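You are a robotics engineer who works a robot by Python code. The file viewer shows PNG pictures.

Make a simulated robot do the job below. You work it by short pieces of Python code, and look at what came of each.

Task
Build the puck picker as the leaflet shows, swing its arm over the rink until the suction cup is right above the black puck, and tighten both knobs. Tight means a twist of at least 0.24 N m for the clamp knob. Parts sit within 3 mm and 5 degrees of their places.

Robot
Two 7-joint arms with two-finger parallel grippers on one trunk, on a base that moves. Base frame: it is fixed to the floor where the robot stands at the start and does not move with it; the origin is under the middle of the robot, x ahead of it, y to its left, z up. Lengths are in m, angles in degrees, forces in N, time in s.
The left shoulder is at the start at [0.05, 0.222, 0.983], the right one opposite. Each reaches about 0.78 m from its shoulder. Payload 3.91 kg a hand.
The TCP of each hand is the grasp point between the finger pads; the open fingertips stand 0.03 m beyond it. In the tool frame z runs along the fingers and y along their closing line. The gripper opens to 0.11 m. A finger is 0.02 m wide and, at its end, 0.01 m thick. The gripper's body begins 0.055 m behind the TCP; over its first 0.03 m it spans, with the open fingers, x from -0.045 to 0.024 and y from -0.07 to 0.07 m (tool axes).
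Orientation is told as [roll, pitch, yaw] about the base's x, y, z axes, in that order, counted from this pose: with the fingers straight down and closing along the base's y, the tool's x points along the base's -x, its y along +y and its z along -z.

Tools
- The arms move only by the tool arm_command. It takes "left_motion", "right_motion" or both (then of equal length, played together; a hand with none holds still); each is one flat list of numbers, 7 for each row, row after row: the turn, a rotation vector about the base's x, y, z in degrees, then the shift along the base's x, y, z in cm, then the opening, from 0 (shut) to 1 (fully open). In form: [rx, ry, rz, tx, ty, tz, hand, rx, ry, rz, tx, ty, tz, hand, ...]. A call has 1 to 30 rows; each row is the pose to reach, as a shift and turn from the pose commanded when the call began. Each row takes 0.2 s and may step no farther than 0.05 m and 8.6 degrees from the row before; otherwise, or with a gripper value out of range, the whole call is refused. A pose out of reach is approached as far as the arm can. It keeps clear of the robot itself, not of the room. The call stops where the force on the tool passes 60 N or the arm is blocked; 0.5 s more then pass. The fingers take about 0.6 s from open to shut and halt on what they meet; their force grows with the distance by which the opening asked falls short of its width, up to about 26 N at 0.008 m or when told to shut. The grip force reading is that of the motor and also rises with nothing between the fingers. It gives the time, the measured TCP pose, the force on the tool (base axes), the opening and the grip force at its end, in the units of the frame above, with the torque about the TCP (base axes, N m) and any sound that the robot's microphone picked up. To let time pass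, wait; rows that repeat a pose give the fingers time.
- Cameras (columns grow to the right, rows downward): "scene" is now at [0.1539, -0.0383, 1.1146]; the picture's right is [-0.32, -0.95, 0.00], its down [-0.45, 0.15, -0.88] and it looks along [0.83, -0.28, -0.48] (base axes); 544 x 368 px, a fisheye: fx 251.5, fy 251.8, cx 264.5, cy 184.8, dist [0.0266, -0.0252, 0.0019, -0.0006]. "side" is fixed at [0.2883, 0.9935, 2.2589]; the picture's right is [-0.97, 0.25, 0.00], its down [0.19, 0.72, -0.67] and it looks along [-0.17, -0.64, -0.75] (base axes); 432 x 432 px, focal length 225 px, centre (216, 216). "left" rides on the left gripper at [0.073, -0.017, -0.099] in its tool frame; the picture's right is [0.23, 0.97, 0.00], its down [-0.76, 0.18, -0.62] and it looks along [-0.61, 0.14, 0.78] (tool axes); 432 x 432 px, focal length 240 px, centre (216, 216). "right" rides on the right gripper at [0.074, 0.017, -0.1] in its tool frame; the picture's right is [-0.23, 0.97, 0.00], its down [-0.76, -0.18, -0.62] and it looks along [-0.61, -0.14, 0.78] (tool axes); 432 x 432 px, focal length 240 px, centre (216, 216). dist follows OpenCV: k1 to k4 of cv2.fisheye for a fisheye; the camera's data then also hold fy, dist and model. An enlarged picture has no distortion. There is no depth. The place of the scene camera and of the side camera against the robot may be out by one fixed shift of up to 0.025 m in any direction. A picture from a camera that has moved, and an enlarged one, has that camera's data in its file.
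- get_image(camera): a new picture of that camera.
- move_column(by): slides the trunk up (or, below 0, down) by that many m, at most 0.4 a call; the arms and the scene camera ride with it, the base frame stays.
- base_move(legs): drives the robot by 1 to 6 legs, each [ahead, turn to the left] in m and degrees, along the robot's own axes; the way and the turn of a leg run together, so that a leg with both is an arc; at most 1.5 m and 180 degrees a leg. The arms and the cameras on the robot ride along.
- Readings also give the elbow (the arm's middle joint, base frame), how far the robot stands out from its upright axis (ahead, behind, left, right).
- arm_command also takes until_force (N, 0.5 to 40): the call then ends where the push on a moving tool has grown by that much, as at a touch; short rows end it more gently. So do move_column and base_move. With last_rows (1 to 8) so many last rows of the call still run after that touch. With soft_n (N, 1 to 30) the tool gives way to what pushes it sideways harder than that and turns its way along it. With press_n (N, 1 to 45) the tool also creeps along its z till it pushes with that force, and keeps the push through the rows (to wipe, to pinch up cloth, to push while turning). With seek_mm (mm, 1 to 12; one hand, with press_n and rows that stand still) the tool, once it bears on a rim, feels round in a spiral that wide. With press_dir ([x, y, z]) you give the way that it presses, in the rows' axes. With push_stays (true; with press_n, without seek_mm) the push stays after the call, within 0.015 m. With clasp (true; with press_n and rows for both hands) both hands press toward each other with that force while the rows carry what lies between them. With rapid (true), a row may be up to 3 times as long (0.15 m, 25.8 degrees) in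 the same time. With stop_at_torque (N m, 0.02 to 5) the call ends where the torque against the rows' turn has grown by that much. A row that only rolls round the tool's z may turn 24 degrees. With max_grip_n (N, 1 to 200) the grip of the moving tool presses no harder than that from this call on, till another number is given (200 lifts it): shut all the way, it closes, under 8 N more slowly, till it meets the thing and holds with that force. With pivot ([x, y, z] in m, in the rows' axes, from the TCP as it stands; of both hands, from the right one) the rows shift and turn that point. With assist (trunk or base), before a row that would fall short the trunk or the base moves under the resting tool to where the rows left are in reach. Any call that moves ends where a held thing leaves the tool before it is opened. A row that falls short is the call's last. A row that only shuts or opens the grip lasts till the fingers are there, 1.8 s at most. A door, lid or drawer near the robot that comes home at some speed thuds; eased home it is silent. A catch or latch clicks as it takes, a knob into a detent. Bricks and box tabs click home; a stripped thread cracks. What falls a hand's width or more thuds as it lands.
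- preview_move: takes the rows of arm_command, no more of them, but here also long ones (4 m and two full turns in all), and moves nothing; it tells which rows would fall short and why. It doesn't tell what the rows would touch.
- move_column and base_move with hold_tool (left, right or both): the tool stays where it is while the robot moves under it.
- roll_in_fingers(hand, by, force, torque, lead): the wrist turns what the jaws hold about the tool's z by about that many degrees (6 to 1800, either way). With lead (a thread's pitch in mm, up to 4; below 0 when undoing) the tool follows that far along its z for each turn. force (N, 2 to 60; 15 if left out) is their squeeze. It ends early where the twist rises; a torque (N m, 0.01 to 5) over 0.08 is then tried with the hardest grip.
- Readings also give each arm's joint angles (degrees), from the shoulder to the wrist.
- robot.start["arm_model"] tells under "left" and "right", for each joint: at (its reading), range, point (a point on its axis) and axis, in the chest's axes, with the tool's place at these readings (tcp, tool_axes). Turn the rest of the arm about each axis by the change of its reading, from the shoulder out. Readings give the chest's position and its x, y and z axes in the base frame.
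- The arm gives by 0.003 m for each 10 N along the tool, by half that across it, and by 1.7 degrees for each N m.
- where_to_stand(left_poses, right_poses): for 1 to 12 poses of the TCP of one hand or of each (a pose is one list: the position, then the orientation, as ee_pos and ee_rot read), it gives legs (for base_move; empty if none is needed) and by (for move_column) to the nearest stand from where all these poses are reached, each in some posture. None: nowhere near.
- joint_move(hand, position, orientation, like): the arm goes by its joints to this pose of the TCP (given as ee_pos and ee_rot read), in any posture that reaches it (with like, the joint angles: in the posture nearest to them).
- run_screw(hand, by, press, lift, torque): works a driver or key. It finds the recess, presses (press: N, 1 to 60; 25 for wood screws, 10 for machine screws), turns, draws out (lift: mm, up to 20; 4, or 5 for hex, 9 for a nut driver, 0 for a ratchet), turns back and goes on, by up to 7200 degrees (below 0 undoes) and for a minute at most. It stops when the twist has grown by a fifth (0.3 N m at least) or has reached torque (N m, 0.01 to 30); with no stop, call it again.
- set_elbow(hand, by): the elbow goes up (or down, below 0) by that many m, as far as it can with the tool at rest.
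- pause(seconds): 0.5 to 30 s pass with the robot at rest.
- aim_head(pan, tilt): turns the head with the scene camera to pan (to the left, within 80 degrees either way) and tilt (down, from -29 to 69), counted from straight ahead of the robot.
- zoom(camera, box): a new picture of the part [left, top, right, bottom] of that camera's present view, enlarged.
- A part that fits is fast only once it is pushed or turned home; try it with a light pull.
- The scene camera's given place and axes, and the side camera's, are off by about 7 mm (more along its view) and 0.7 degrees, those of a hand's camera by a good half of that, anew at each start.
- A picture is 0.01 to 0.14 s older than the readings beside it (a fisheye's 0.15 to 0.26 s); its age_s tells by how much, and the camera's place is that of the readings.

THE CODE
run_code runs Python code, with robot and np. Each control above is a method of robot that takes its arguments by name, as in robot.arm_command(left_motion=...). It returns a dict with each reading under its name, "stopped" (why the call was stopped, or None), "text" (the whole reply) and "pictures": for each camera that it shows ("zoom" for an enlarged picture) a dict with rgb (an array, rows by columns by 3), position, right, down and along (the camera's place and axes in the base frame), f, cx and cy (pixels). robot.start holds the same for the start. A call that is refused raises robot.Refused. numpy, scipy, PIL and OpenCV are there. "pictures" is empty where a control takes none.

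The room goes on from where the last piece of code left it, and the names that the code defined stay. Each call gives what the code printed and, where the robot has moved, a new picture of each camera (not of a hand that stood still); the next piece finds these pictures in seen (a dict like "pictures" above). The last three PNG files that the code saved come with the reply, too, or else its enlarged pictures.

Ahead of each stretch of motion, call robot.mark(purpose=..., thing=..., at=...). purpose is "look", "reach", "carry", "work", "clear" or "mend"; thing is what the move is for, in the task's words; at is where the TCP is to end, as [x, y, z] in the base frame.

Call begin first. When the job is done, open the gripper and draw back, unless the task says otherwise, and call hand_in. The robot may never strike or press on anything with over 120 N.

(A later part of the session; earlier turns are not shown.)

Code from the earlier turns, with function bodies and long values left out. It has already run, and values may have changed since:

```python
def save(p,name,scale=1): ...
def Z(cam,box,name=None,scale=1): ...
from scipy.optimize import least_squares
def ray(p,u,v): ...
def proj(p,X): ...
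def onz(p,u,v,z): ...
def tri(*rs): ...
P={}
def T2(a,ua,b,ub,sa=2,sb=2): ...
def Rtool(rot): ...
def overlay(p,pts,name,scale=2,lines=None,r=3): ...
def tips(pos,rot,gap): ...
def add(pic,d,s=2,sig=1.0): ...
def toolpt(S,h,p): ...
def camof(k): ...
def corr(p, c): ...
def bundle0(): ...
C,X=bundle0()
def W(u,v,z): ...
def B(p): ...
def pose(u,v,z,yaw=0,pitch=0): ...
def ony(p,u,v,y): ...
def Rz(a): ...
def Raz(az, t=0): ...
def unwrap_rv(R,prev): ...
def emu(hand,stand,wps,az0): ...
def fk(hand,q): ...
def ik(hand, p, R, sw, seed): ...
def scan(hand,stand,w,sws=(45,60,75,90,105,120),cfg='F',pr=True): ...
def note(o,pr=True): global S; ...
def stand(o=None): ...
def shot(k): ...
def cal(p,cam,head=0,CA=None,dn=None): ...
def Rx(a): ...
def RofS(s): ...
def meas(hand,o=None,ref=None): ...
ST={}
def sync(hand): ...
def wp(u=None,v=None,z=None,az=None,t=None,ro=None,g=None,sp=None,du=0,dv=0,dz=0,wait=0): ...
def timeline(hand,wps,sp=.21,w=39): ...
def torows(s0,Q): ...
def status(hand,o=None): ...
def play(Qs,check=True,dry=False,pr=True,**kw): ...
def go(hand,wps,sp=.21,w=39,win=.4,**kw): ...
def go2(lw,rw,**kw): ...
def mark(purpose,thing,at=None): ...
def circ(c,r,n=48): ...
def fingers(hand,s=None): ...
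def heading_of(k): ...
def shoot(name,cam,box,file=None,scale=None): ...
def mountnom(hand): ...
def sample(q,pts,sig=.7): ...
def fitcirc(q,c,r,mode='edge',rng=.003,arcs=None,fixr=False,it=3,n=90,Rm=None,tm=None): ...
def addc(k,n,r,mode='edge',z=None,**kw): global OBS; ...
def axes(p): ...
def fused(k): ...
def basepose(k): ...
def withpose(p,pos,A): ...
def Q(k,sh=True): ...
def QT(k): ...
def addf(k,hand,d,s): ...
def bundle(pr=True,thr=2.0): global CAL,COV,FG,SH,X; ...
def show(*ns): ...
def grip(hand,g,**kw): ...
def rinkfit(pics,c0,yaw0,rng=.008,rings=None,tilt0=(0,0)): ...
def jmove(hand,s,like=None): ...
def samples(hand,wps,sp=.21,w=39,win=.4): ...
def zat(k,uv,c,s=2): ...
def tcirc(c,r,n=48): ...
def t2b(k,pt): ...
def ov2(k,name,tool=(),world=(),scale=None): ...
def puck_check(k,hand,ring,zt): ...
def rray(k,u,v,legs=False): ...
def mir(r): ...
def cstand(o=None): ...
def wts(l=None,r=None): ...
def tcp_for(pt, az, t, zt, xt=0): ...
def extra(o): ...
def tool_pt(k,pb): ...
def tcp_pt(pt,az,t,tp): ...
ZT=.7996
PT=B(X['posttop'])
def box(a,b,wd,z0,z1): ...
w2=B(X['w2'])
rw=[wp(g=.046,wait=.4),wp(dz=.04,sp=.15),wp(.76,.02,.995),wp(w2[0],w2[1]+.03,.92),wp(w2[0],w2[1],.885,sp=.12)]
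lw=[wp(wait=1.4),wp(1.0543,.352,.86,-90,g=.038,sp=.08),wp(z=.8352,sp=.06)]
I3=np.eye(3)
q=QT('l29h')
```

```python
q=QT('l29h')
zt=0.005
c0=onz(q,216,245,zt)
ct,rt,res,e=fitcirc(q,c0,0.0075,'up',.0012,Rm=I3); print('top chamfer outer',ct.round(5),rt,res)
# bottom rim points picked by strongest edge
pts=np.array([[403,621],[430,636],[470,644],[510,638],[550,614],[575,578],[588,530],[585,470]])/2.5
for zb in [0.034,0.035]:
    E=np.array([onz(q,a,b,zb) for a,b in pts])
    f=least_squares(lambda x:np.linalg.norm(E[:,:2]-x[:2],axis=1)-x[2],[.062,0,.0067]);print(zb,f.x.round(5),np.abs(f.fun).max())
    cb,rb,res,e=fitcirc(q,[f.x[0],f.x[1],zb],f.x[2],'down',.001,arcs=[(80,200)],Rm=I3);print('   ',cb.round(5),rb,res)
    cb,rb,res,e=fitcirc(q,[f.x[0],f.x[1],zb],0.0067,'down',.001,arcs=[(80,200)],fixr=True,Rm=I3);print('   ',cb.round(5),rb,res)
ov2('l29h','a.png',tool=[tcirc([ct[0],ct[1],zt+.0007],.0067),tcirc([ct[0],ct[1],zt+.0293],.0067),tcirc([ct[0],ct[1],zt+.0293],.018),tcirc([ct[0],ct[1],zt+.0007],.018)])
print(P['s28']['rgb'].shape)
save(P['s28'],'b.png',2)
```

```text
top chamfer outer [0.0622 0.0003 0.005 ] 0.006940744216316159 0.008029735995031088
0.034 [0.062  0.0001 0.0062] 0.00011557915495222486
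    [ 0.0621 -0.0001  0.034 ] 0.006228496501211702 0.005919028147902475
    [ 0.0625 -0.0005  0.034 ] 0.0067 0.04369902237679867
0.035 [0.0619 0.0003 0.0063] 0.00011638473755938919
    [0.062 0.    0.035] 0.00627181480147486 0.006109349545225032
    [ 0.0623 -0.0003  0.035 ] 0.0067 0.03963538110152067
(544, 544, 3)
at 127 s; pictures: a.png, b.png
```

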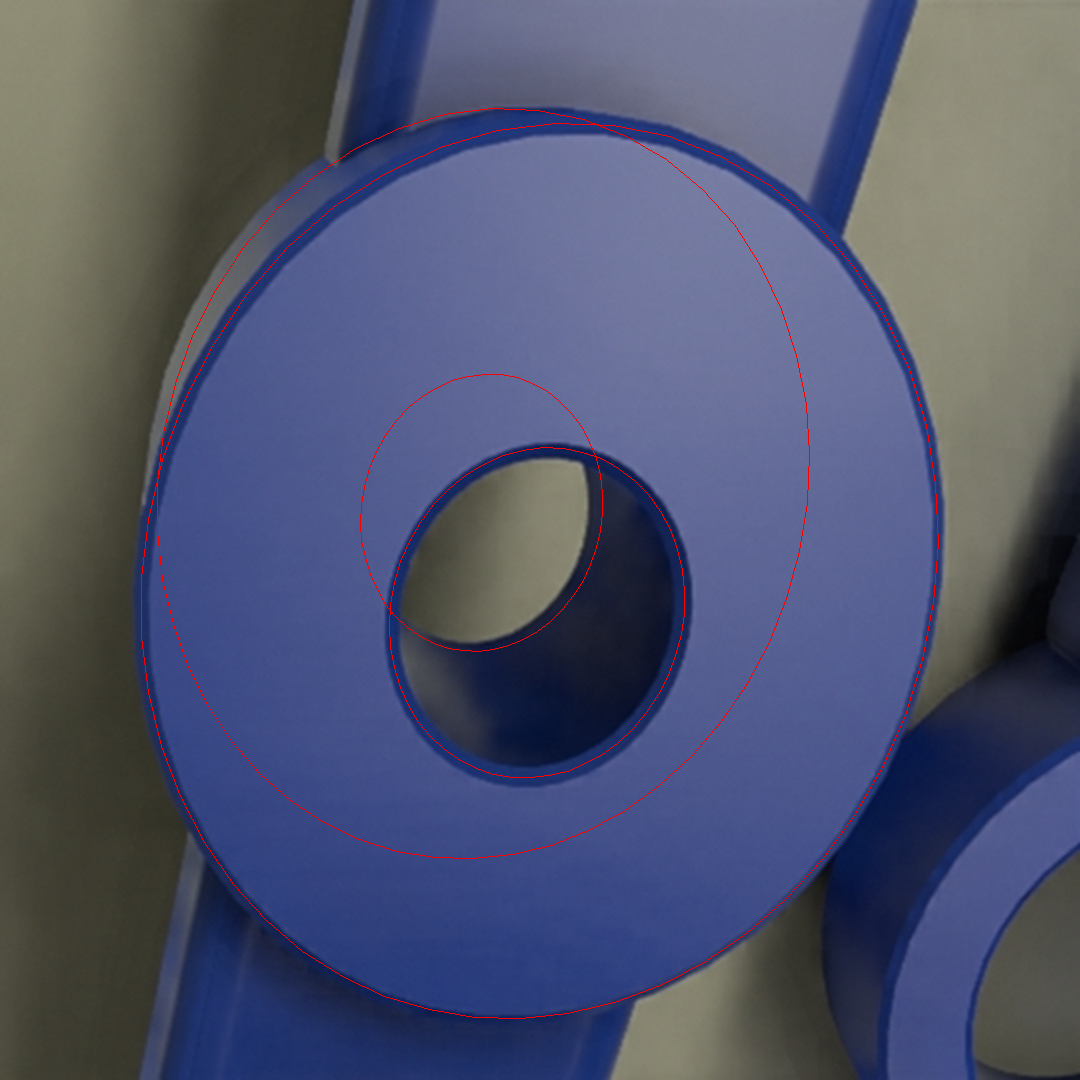

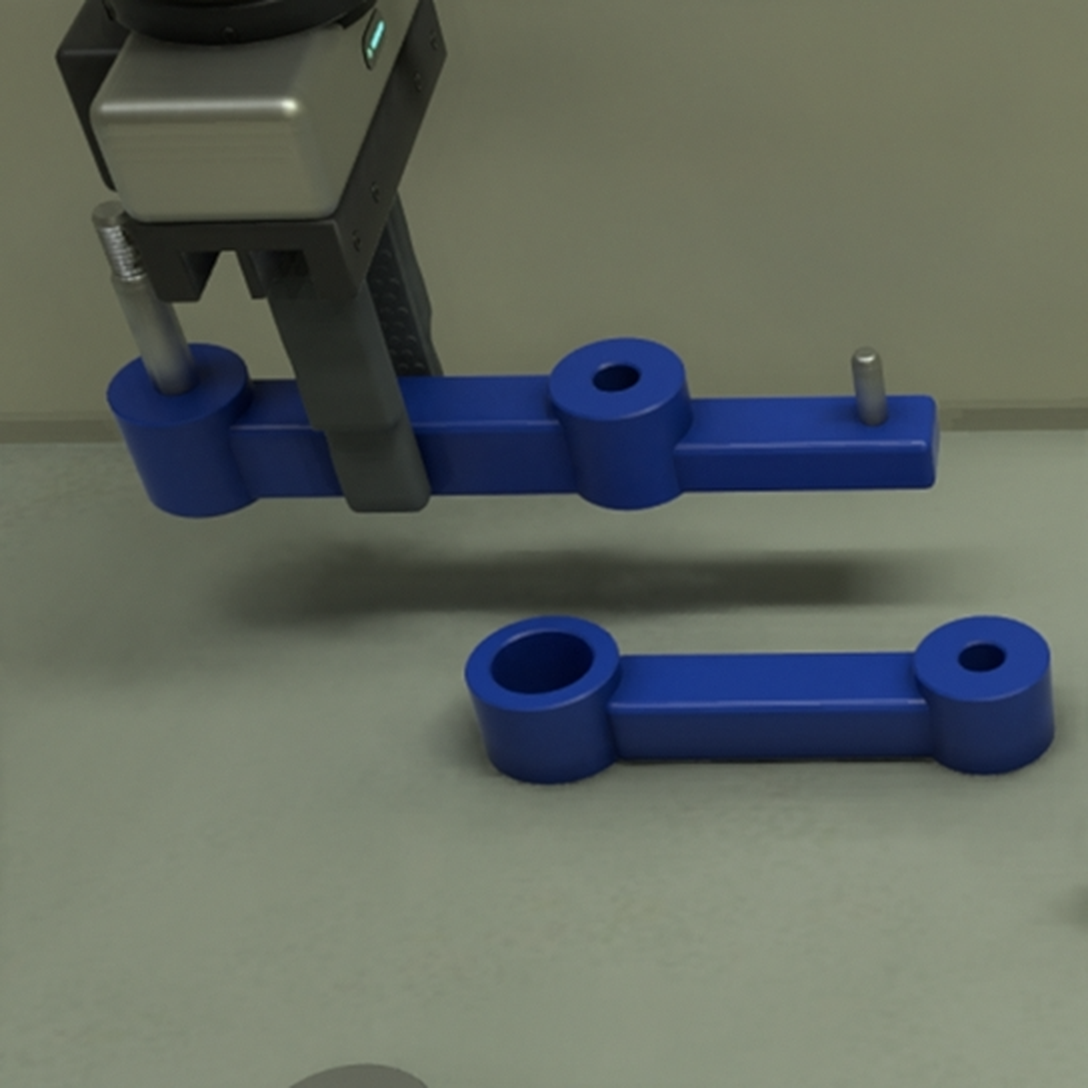

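```python
HUB=np.array([0.0621,0.0001,0.035])
AZU=56
hov=tcp_pt([PT[0],PT[1],PT[2]+0.006],AZU,0,HUB);print(hov)
path=[wp(1.0,0.33,0.95,-80,0,0),wp(0.86,0.17,1.0,0),wp(hov[0],hov[1],1.0,AZU),wp(z=hov[2])]
go('left',path,dry=True)
```

```text
[0.7486 0.0088 0.9864]
22 rows every row is in reach
at 127 s; pictures: scene, side
```

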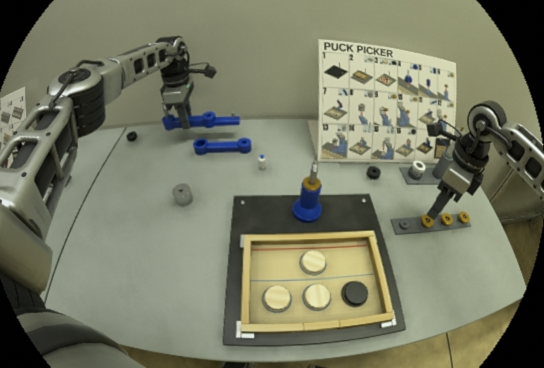

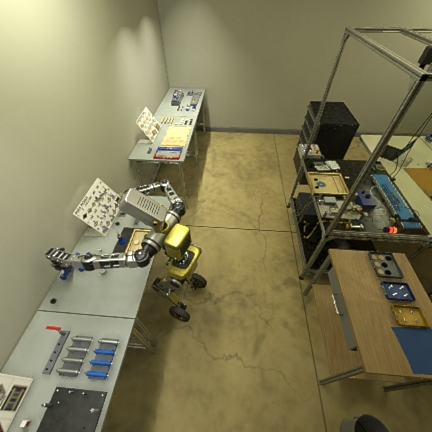

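```python
mark('carry','upper arm',[hov[0],hov[1],0.9326])
go('left',path)
shoot('l30','left',[195,20,300,135],'a.png')
shoot('s30','scene',[250,90,380,220],'b.png')
```

```text
left t 132.0 at [0.7497 0.0095 0.9862] [55.5  0.2  0.2] err [ 1.   0.6 -0.2] gap 0.0234 gripF 25.8 F [ 0.1 -0.1 -2. ] M [-0.03 -0.    0.  ] 
   q [123.0, 7.2, -116.3, 86.9, -54.5, 74.0, 141.6] elbow [0.715 0.284 1.247] chest z 1.0911
at 132 s; pictures: scene, left, side, a.png, b.png
```

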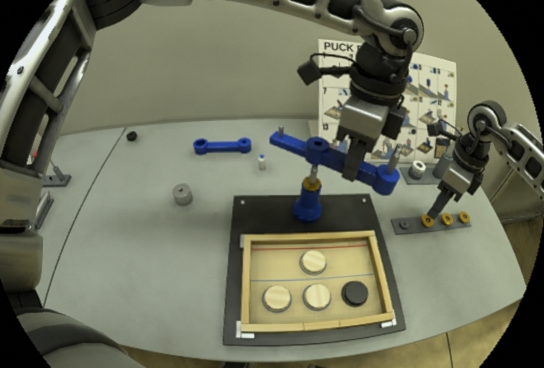

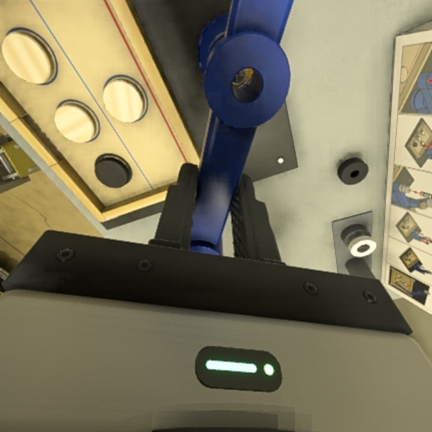

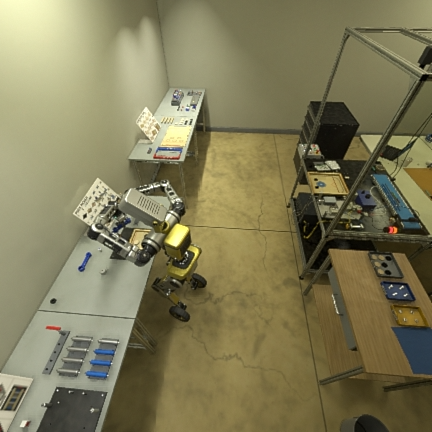

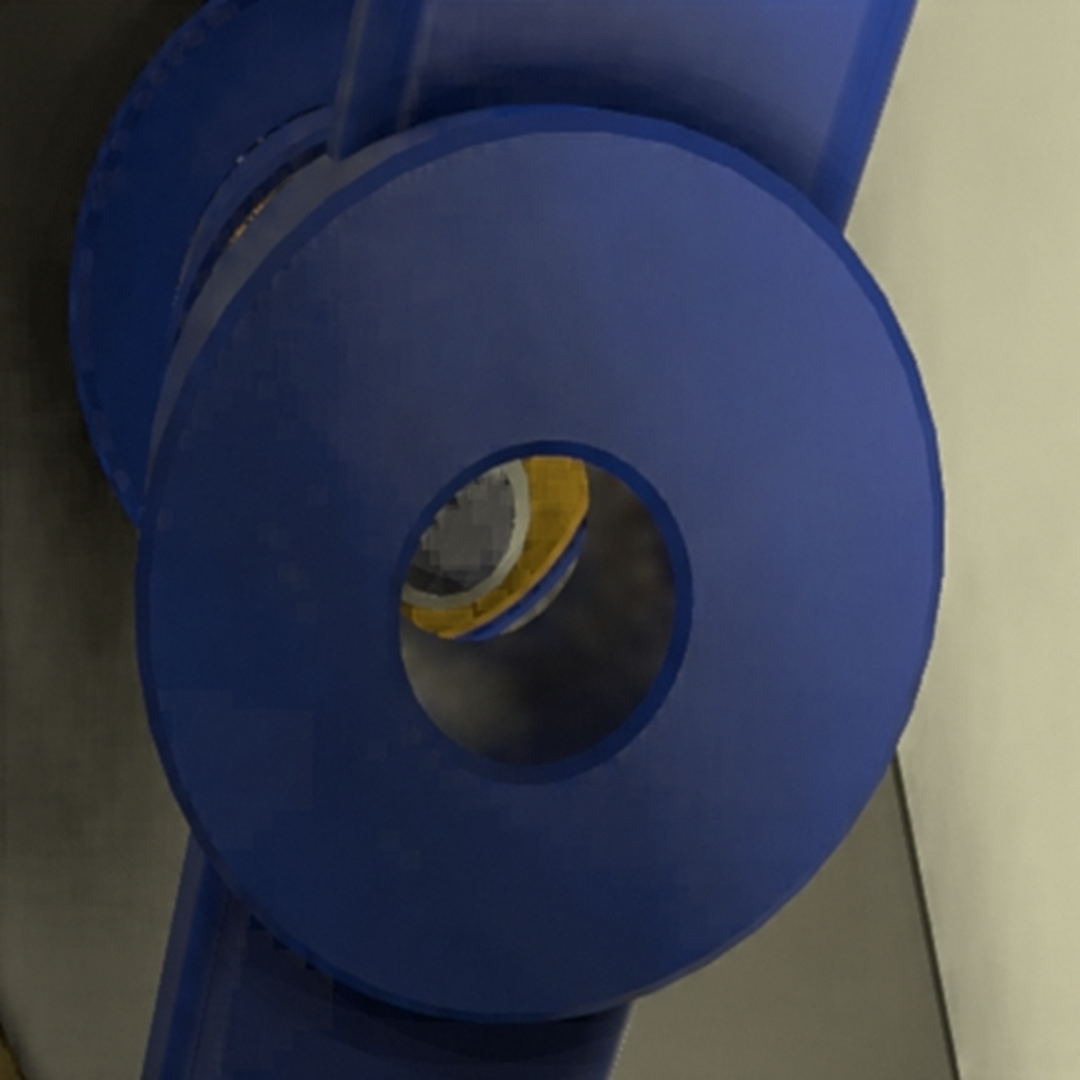

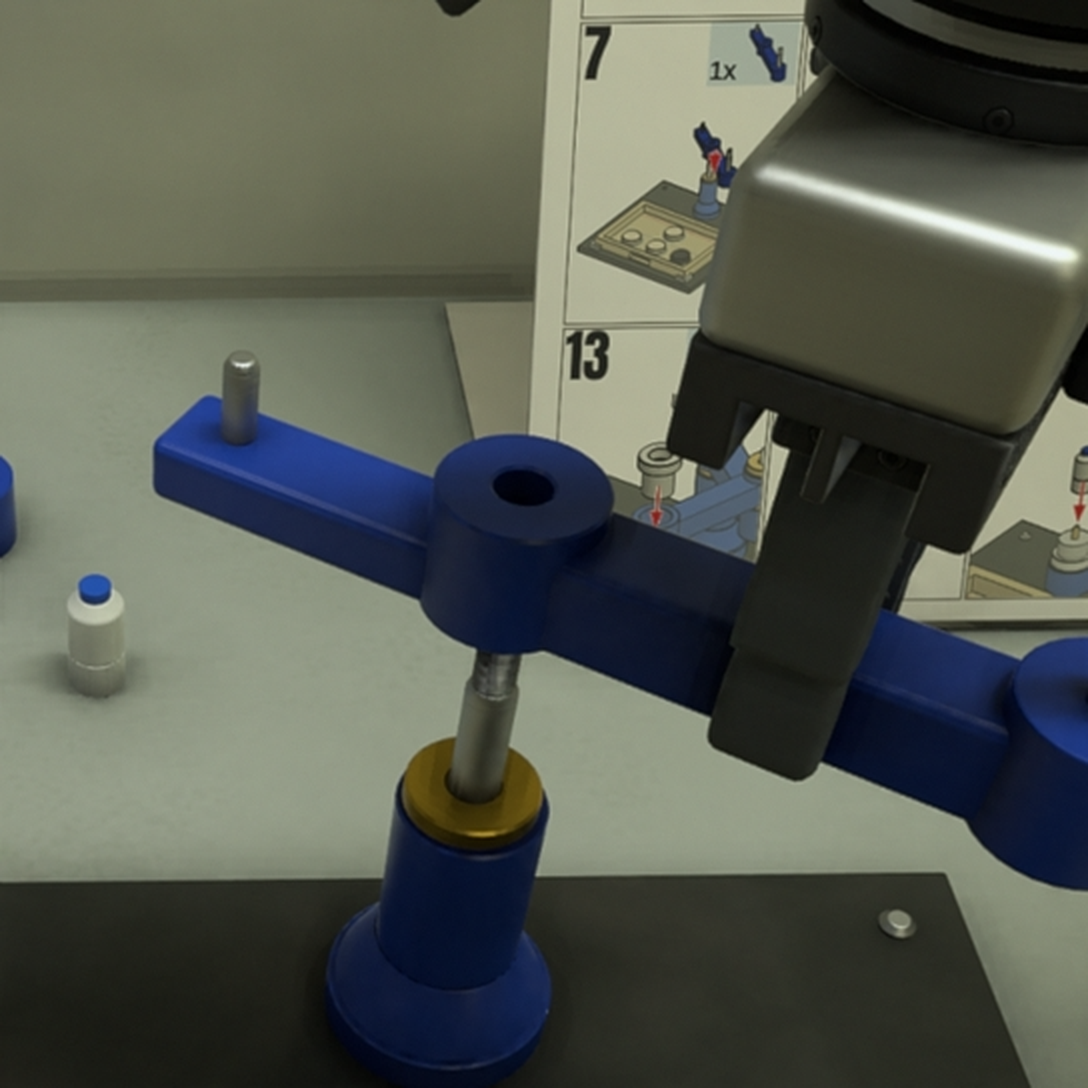

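```python
k='l30';q=QT(k)
pt=tool_pt(k,PT);print('predicted post tip in tool',pt.round(4))
pts=np.array([[522,463],[530,500],[524,545],[500,582],[465,605],[430,608],[405,600]])/2.5
E=np.array([onz(q,a,b,pt[2]+.0008) for a,b in pts])
f=least_squares(lambda x:np.linalg.norm(E[:,:2]-x[:2],axis=1)-x[2],[.062,0,.005]);print(f.x.round(5),np.abs(f.fun).max())
f=least_squares(lambda x:np.linalg.norm(E[:,:2]-x[:2],axis=1)-.005,[.062,0]);print(f.x.round(5),np.abs(f.fun).max())
cb,rb,res,e=fitcirc(q,[.062,0,.035],0.00627,'down',.0008,arcs=[(80,200)],fixr=True,Rm=I3);print('bottom',cb.round(5),rb,res)
ct,rt,res,e=fitcirc(q,[.062,0,.005],0.007,'up',.0008,Rm=I3); print('top',ct.round(5),rt,res)
# cone rim gives the post's lean in the tool frame
pc=tool_pt(k,[PT[0],PT[1],0.8176]);print(pc.round(4))
ov2(k,'a.png',tool=[tcirc([f.x[0],f.x[1],pt[2]+.0008],.005),tcirc(pt,.005),tcirc(pc,.026)])
```

```text
predicted post tip in tool [ 0.0613 -0.0007  0.041 ]
[ 0.061  -0.0009  0.005 ] 3.087815097753063e-05
[ 0.0611 -0.0009] 3.6582534661340656e-05
bottom [0.0621 0.     0.035 ] 0.00627 0.03690510739201135
top [0.0623 0.0003 0.005 ] 0.006946555561141518 0.011164731396519877
[ 0.061  -0.0002  0.1689]
at 132 s; pictures: a.png
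```

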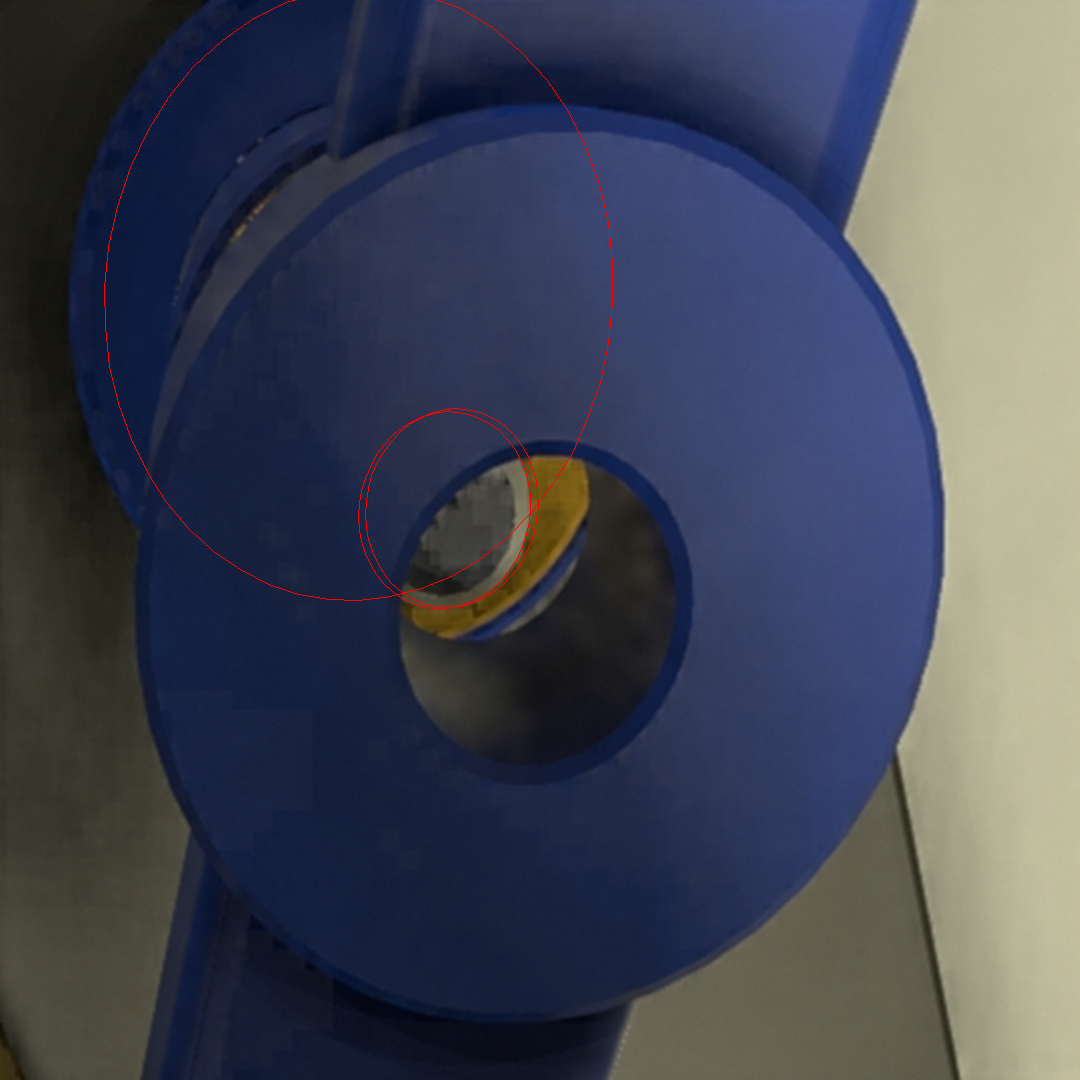

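```python
o=go('left',[wp(du=-.0013,dv=-.0003,dz=-.003,sp=.03),wp(z=0.9305,sp=.05)],until_force=8)
print(o['stopped'])
shoot('s31','scene',[250,90,380,220],'b.png')
shoot('l31','left',[195,20,300,135],'a.png')
```

```text
left t 134.7 at [0.7489 0.009  0.9317] [55.4  0.3  0.1] err [1.6 0.5 1.2] gap 0.0234 gripF 26.7 F [0.3 0.3 0.3] M [ 0.02 -0.03  0.  ] 
   q [118.4, 6.0, -119.8, 89.2, -58.8, 67.5, 144.0] elbow [0.723 0.276 1.226] chest z 1.0911
None
at 135 s; pictures: scene, left, side, b.png, a.png
```

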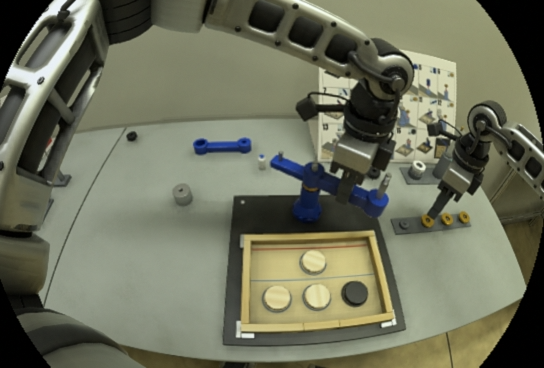

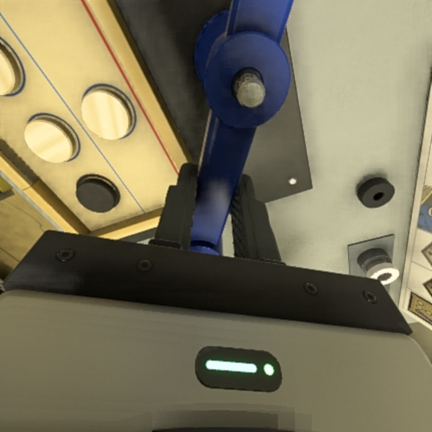

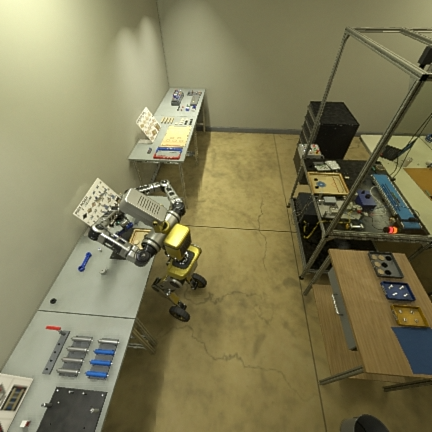

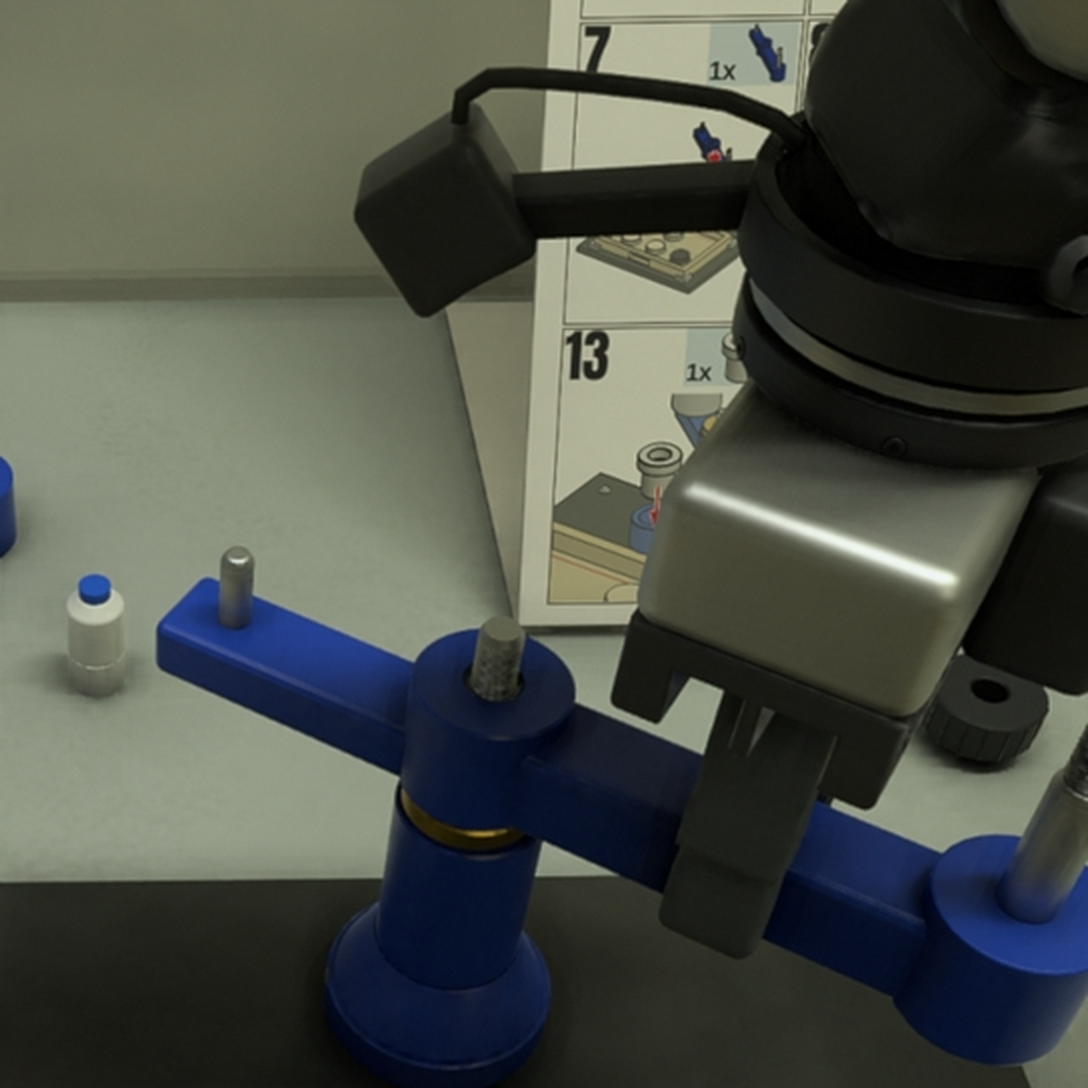

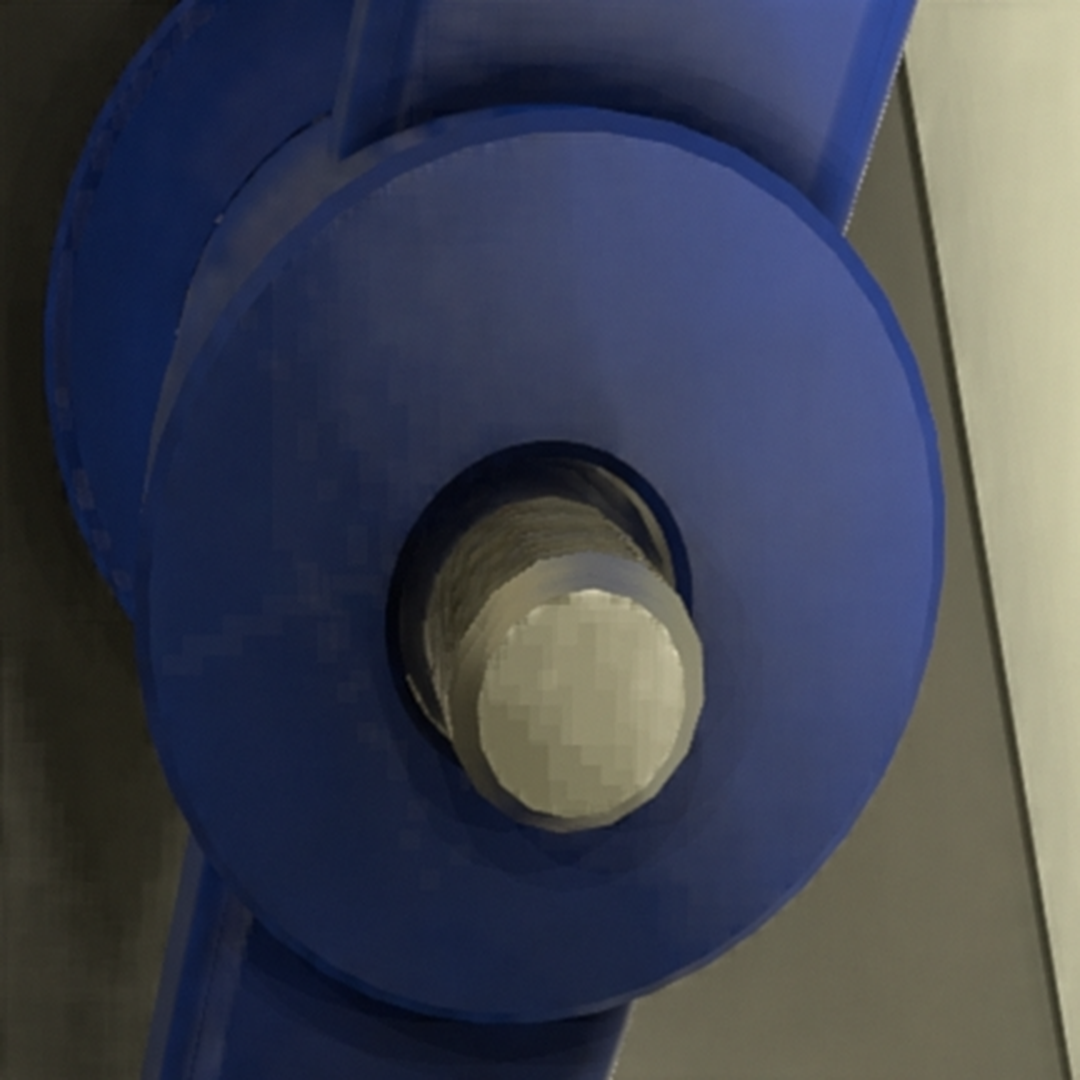

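```python
cw=B(X['cw']);print(cw)
gp=tcp_for([cw[0],cw[1],0.823],15,35,0.015);print(gp)
mark('clear','upper arm',[0.748,0.008,1.0])
grip('left',0.042,)
path=[wp(z=0.995),wp(0.77,0.15,1.0,35,18,g=0.062),wp(gp[0]-.004,gp[1]-.001,0.92,15,35),wp(gp[0],gp[1],gp[2]+0.042)]
Qs=samples('left',path)
print(len(Qs))
play({'left':Qs[:2]},pr=False) if False else None
mark('reach','counterweight',gp)
go('left',path)
shoot('l32','left',[150,110,290,260],'a.png')
shoot('s32','scene',[250,100,400,250],'b.png')
```

```text
[0.828  0.3222 0.8322]
[0.8197 0.3199 0.8353]
left t 135.2 at [0.7484 0.0073 0.9309] [55.5  0.3  0.1] err [ 1.1 -1.3  0.4] gap 0.0424 gripF 0.1 F [ 0.4 -0.3 -0.7] M [0.   0.   0.02] 
   q [118.3, 5.7, -119.9, 89.0, -58.8, 67.4, 144.1] elbow [0.725 0.275 1.221] chest z 1.0911
13
left t 138.4 at [0.8181 0.3211 0.8777] [14.8 35.3  0.2] err [-1.5  1.1  0.4] gap 0.0623 gripF 0.1 F [-0.4 -0.3 -0.1] M [-0.03 -0.   -0.02] 
   q [106.2, 67.9, -123.4, 135.3, -133.8, 82.4, 108.9] elbow [0.675 0.564 1.119] chest z 1.0957
at 138 s; pictures: scene, left, side, a.png, b.png
```

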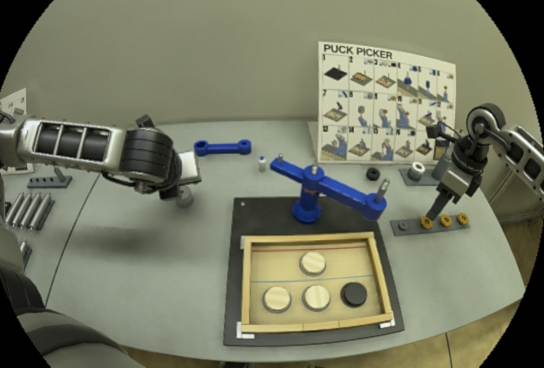

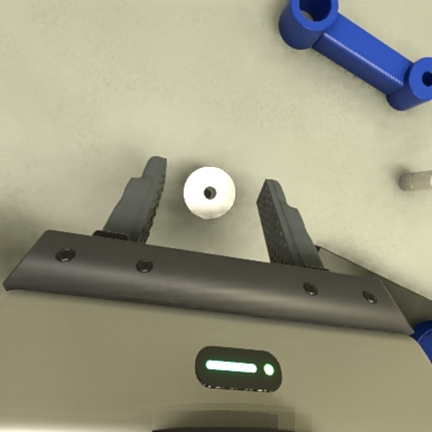

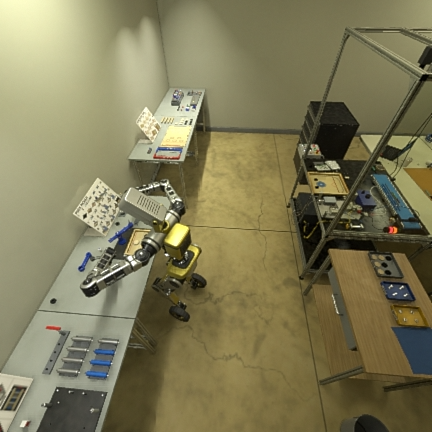

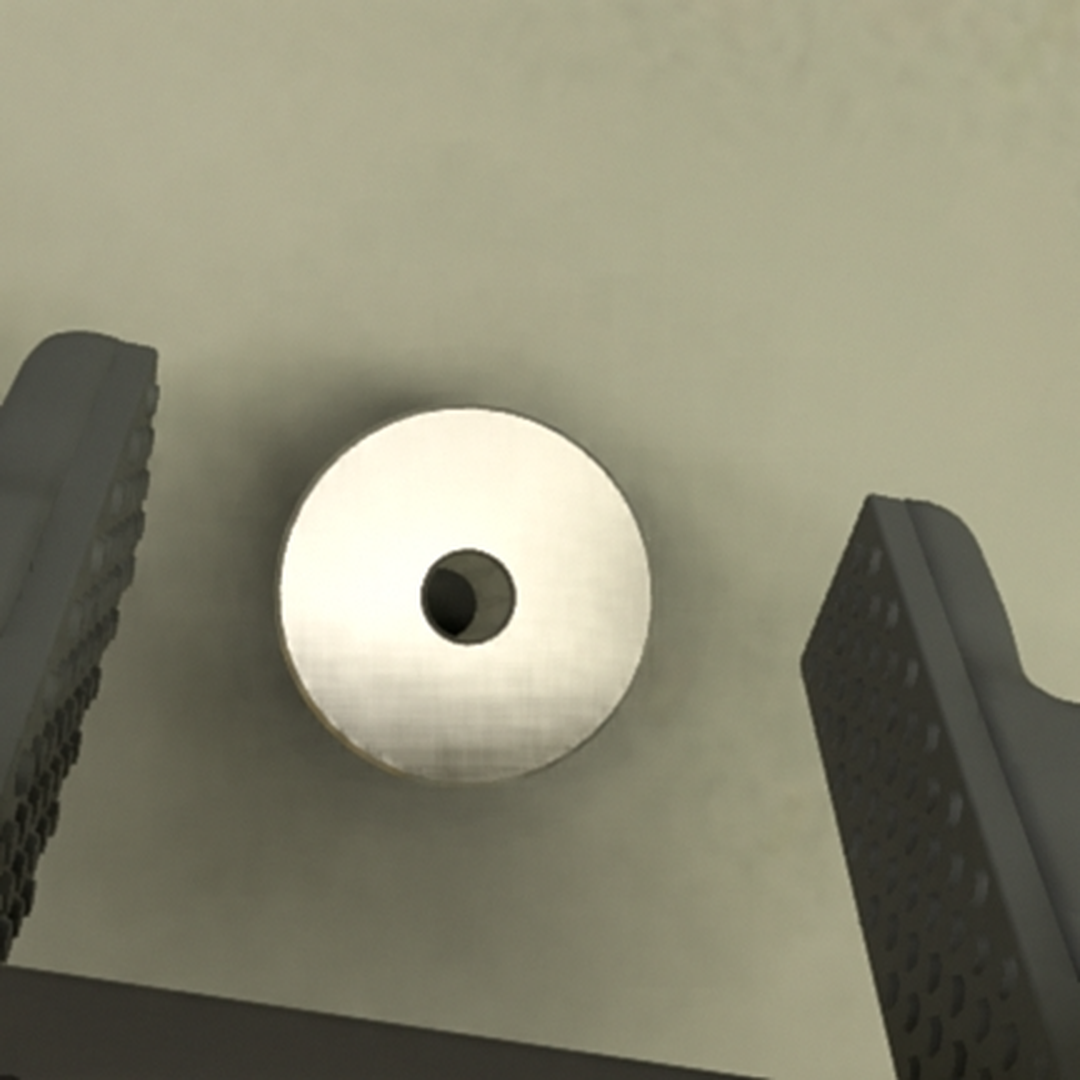

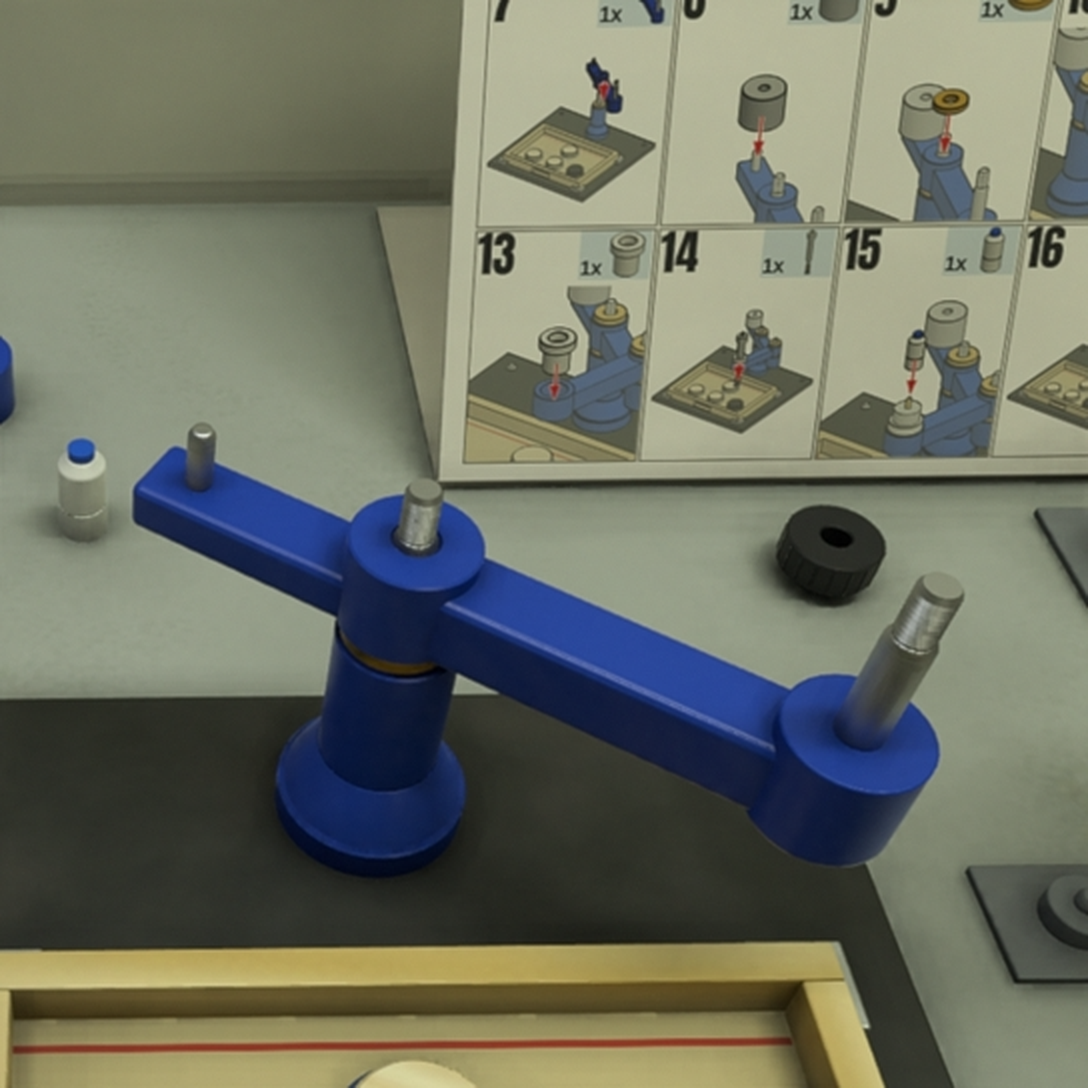

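```python
q=Q('l32')
for z in [0.8296,0.8316]:
    c0=B(onz(q,466/2.5,595/2.5,z))
    c,r,res,e=fitcirc(q,c0,0.0195,'down',.002);print(z,c.round(4),r,res)
    c2,r2,res,e=fitcirc(q,c,0.005,'up',.002);print('  ',c2.round(4),r2,res)
print(B(q['position']))
qs=Q('s32')
def hit(q,u,v,z,s): return B(onz(q,u/s,v/s,z))
print('post',hit(qs,424,490,PT[2],2))
for z in [0.9332,0.935]: print('pin',hit(qs,202,429,z,2))
for z in [0.9754,0.977]: print('stud',hit(qs,940,587,z,2))
for z in [0.9256,0.9276]: print('boss',hit(qs,858,733,z,2))
```

```text
0.8296 [0.8277 0.3231 0.8296] 0.019635056831395582 0.017820977810403815
   [0.8277 0.3231 0.8296] 0.005043022534719306 0.013750368420819767
0.8316 [0.8275 0.3233 0.8316] 0.019419467112973175 0.017802744669875165
   [0.8275 0.3233 0.8316] 0.004987413421507976 0.01372481333531848
[0.8147 0.3385 1.0119]
post [0.7825 0.06   0.9454]
pin [0.8217 0.1138 0.9332]
pin [0.8196 0.1139 0.935 ]
stud [ 0.7178 -0.0356  0.9754]
stud [ 0.7163 -0.0345  0.977 ]
boss [ 0.718  -0.0352  0.9256]
boss [ 0.7165 -0.034   0.9276]
at 138 s; pictures: none, as the robot has not moved
```

```python
k='l32'
pf,Rf=fused(k);err=B(pf)-ST['left'][:3];print('fused-cmd',err.round(4))
gp=tcp_for([0.8277,0.3231,0.8215],15,35,0.015)-np.r_[err[:2],0]*0.7;print(gp)
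go('left',[wp(*gp,sp=.08)])
grip('left',0)
shoot('l33','left',[150,110,290,260],'a.png')
```

```text
fused-cmd [-0.0019  0.0013 -0.0002]
[0.8207 0.32   0.8338]
left t 139.9 at [0.8213 0.3194 0.8324] [14.8 35.3  0.2] err [ 0.6 -0.6 -1.4] gap 0.0623 gripF 0.0 F [0.2 0.3 0.4] M [0.03 0.02 0.  ] 
   q [98.5, 65.2, -125.5, 131.7, -141.6, 78.6, 113.6] elbow [0.687 0.551 1.103] chest z 1.0956
left t 140.8 at [0.8215 0.319  0.8325] [14.9 35.3  0.2] err [ 0.8 -1.  -1.3] gap 0.039 gripF 25.9 F [-0.5 -0.4 -0.8] M [ 0.01 -0.02  0.01] 
   q [98.6, 65.3, -125.4, 131.8, -141.4, 78.7, 113.5] elbow [0.687 0.551 1.103] chest z 1.0956
at 141 s; pictures: scene, left, side, a.png
```

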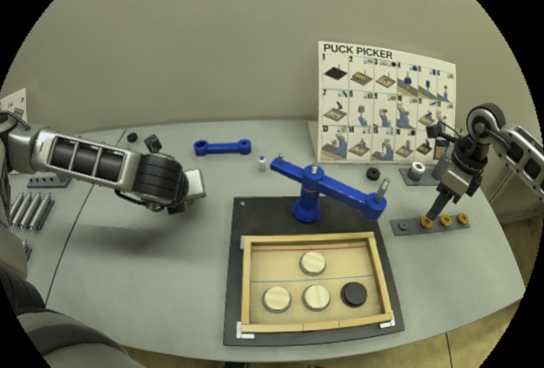

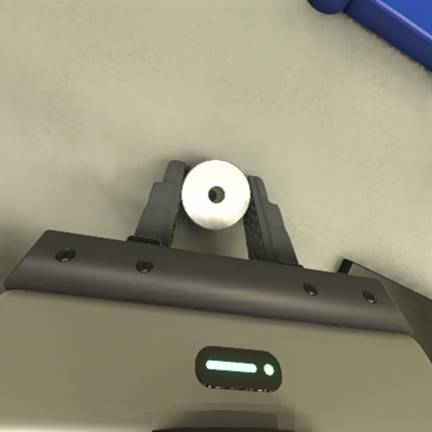

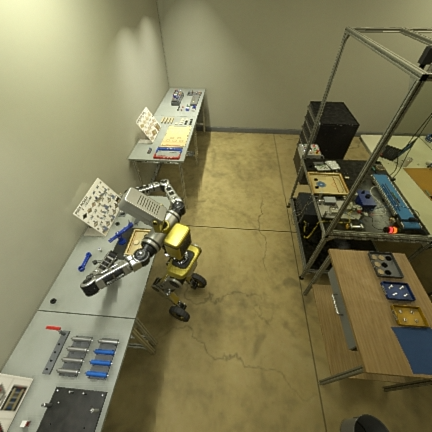

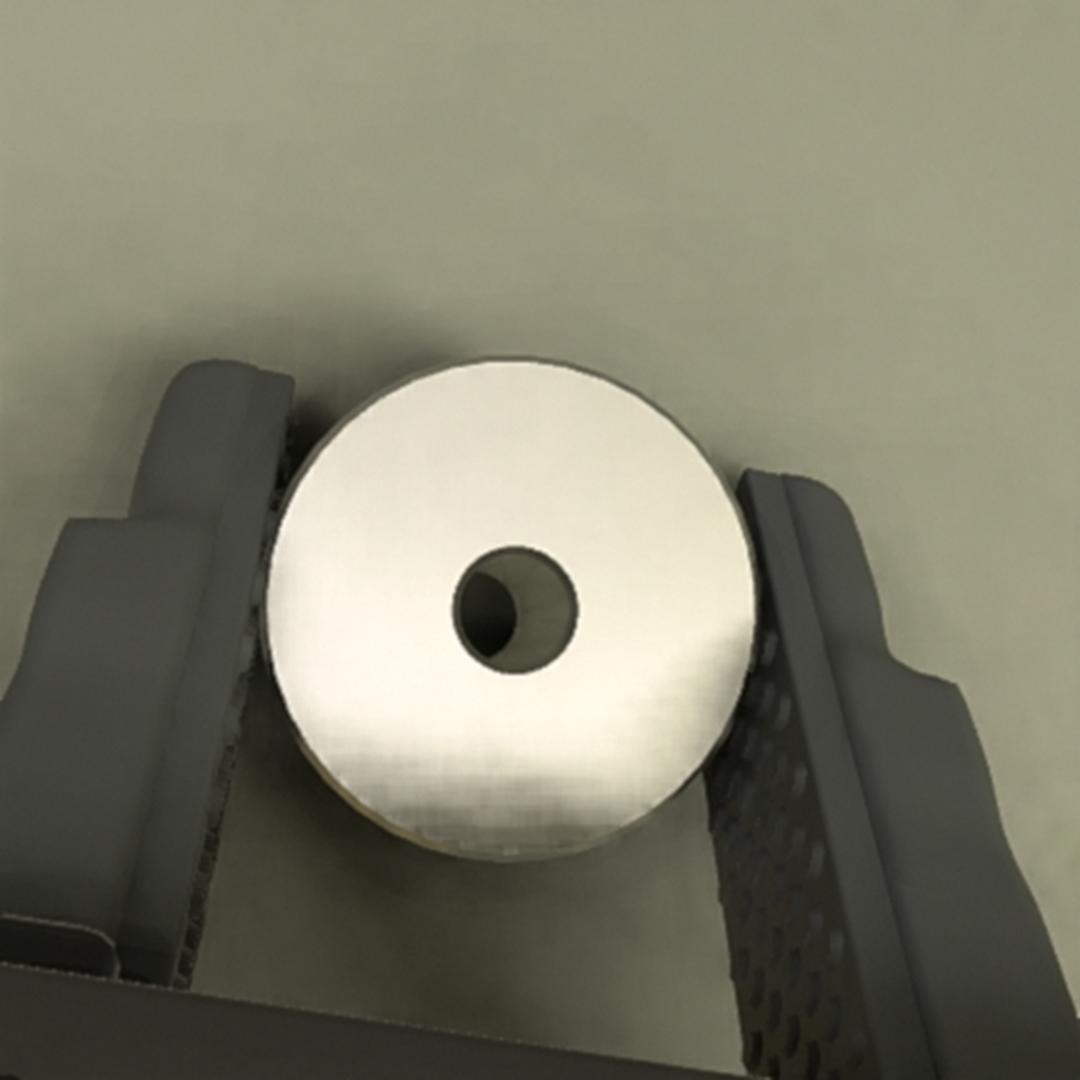

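```python
k='l33';q=Q(k)
c0=B(onz(q,512/2.5,608/2.5,0.8296))
c,r,res,e=fitcirc(q,c0,0.0195,'down',.002);print(c.round(4),r,res)
CWT=tool_pt(k,c);CWB=tool_pt(k,[c[0],c[1],ZT]);print(CWT.round(4),CWB.round(4))
PIN=np.array([0.8205,0.1143,0.934])
hov=tcp_pt(PIN+[0,0,.007],15,35,CWB);print(hov)
path=[wp(dz=.05),wp(hov[0],0.26,hov[2]+.01),wp(hov[0],hov[1],hov[2]+.012),wp(*hov)]
go('left',path,dry=True)
mark('carry','counterweight',hov-[0,0,.025])
go('left',path)
shoot('l34','left',[150,110,290,260],'a.png')
shoot('s34','scene',[230,110,350,230],'b.png')
```

```text
[0.8282 0.321  0.8296] 0.01970065609669802 0.026584715608051618
[0.0044 0.0001 0.0068] [-0.0129  0.0002  0.0313]
[0.8133 0.1126 0.974 ]
10 rows every row is in reach
left t 143.2 at [0.813  0.1115 0.9737] [14.8 35.2  0.2] err [-0.3 -1.1 -0.3] gap 0.039 gripF 26.1 F [-0.4 -0.6 -3.4] M [ 0.01  0.01 -0.01] 
   q [108.9, 24.3, -104.2, 111.9, -106.7, 95.8, 119.9] elbow [0.753 0.361 1.182] chest z 1.0963
at 143 s; pictures: scene, left, side, a.png, b.png
```

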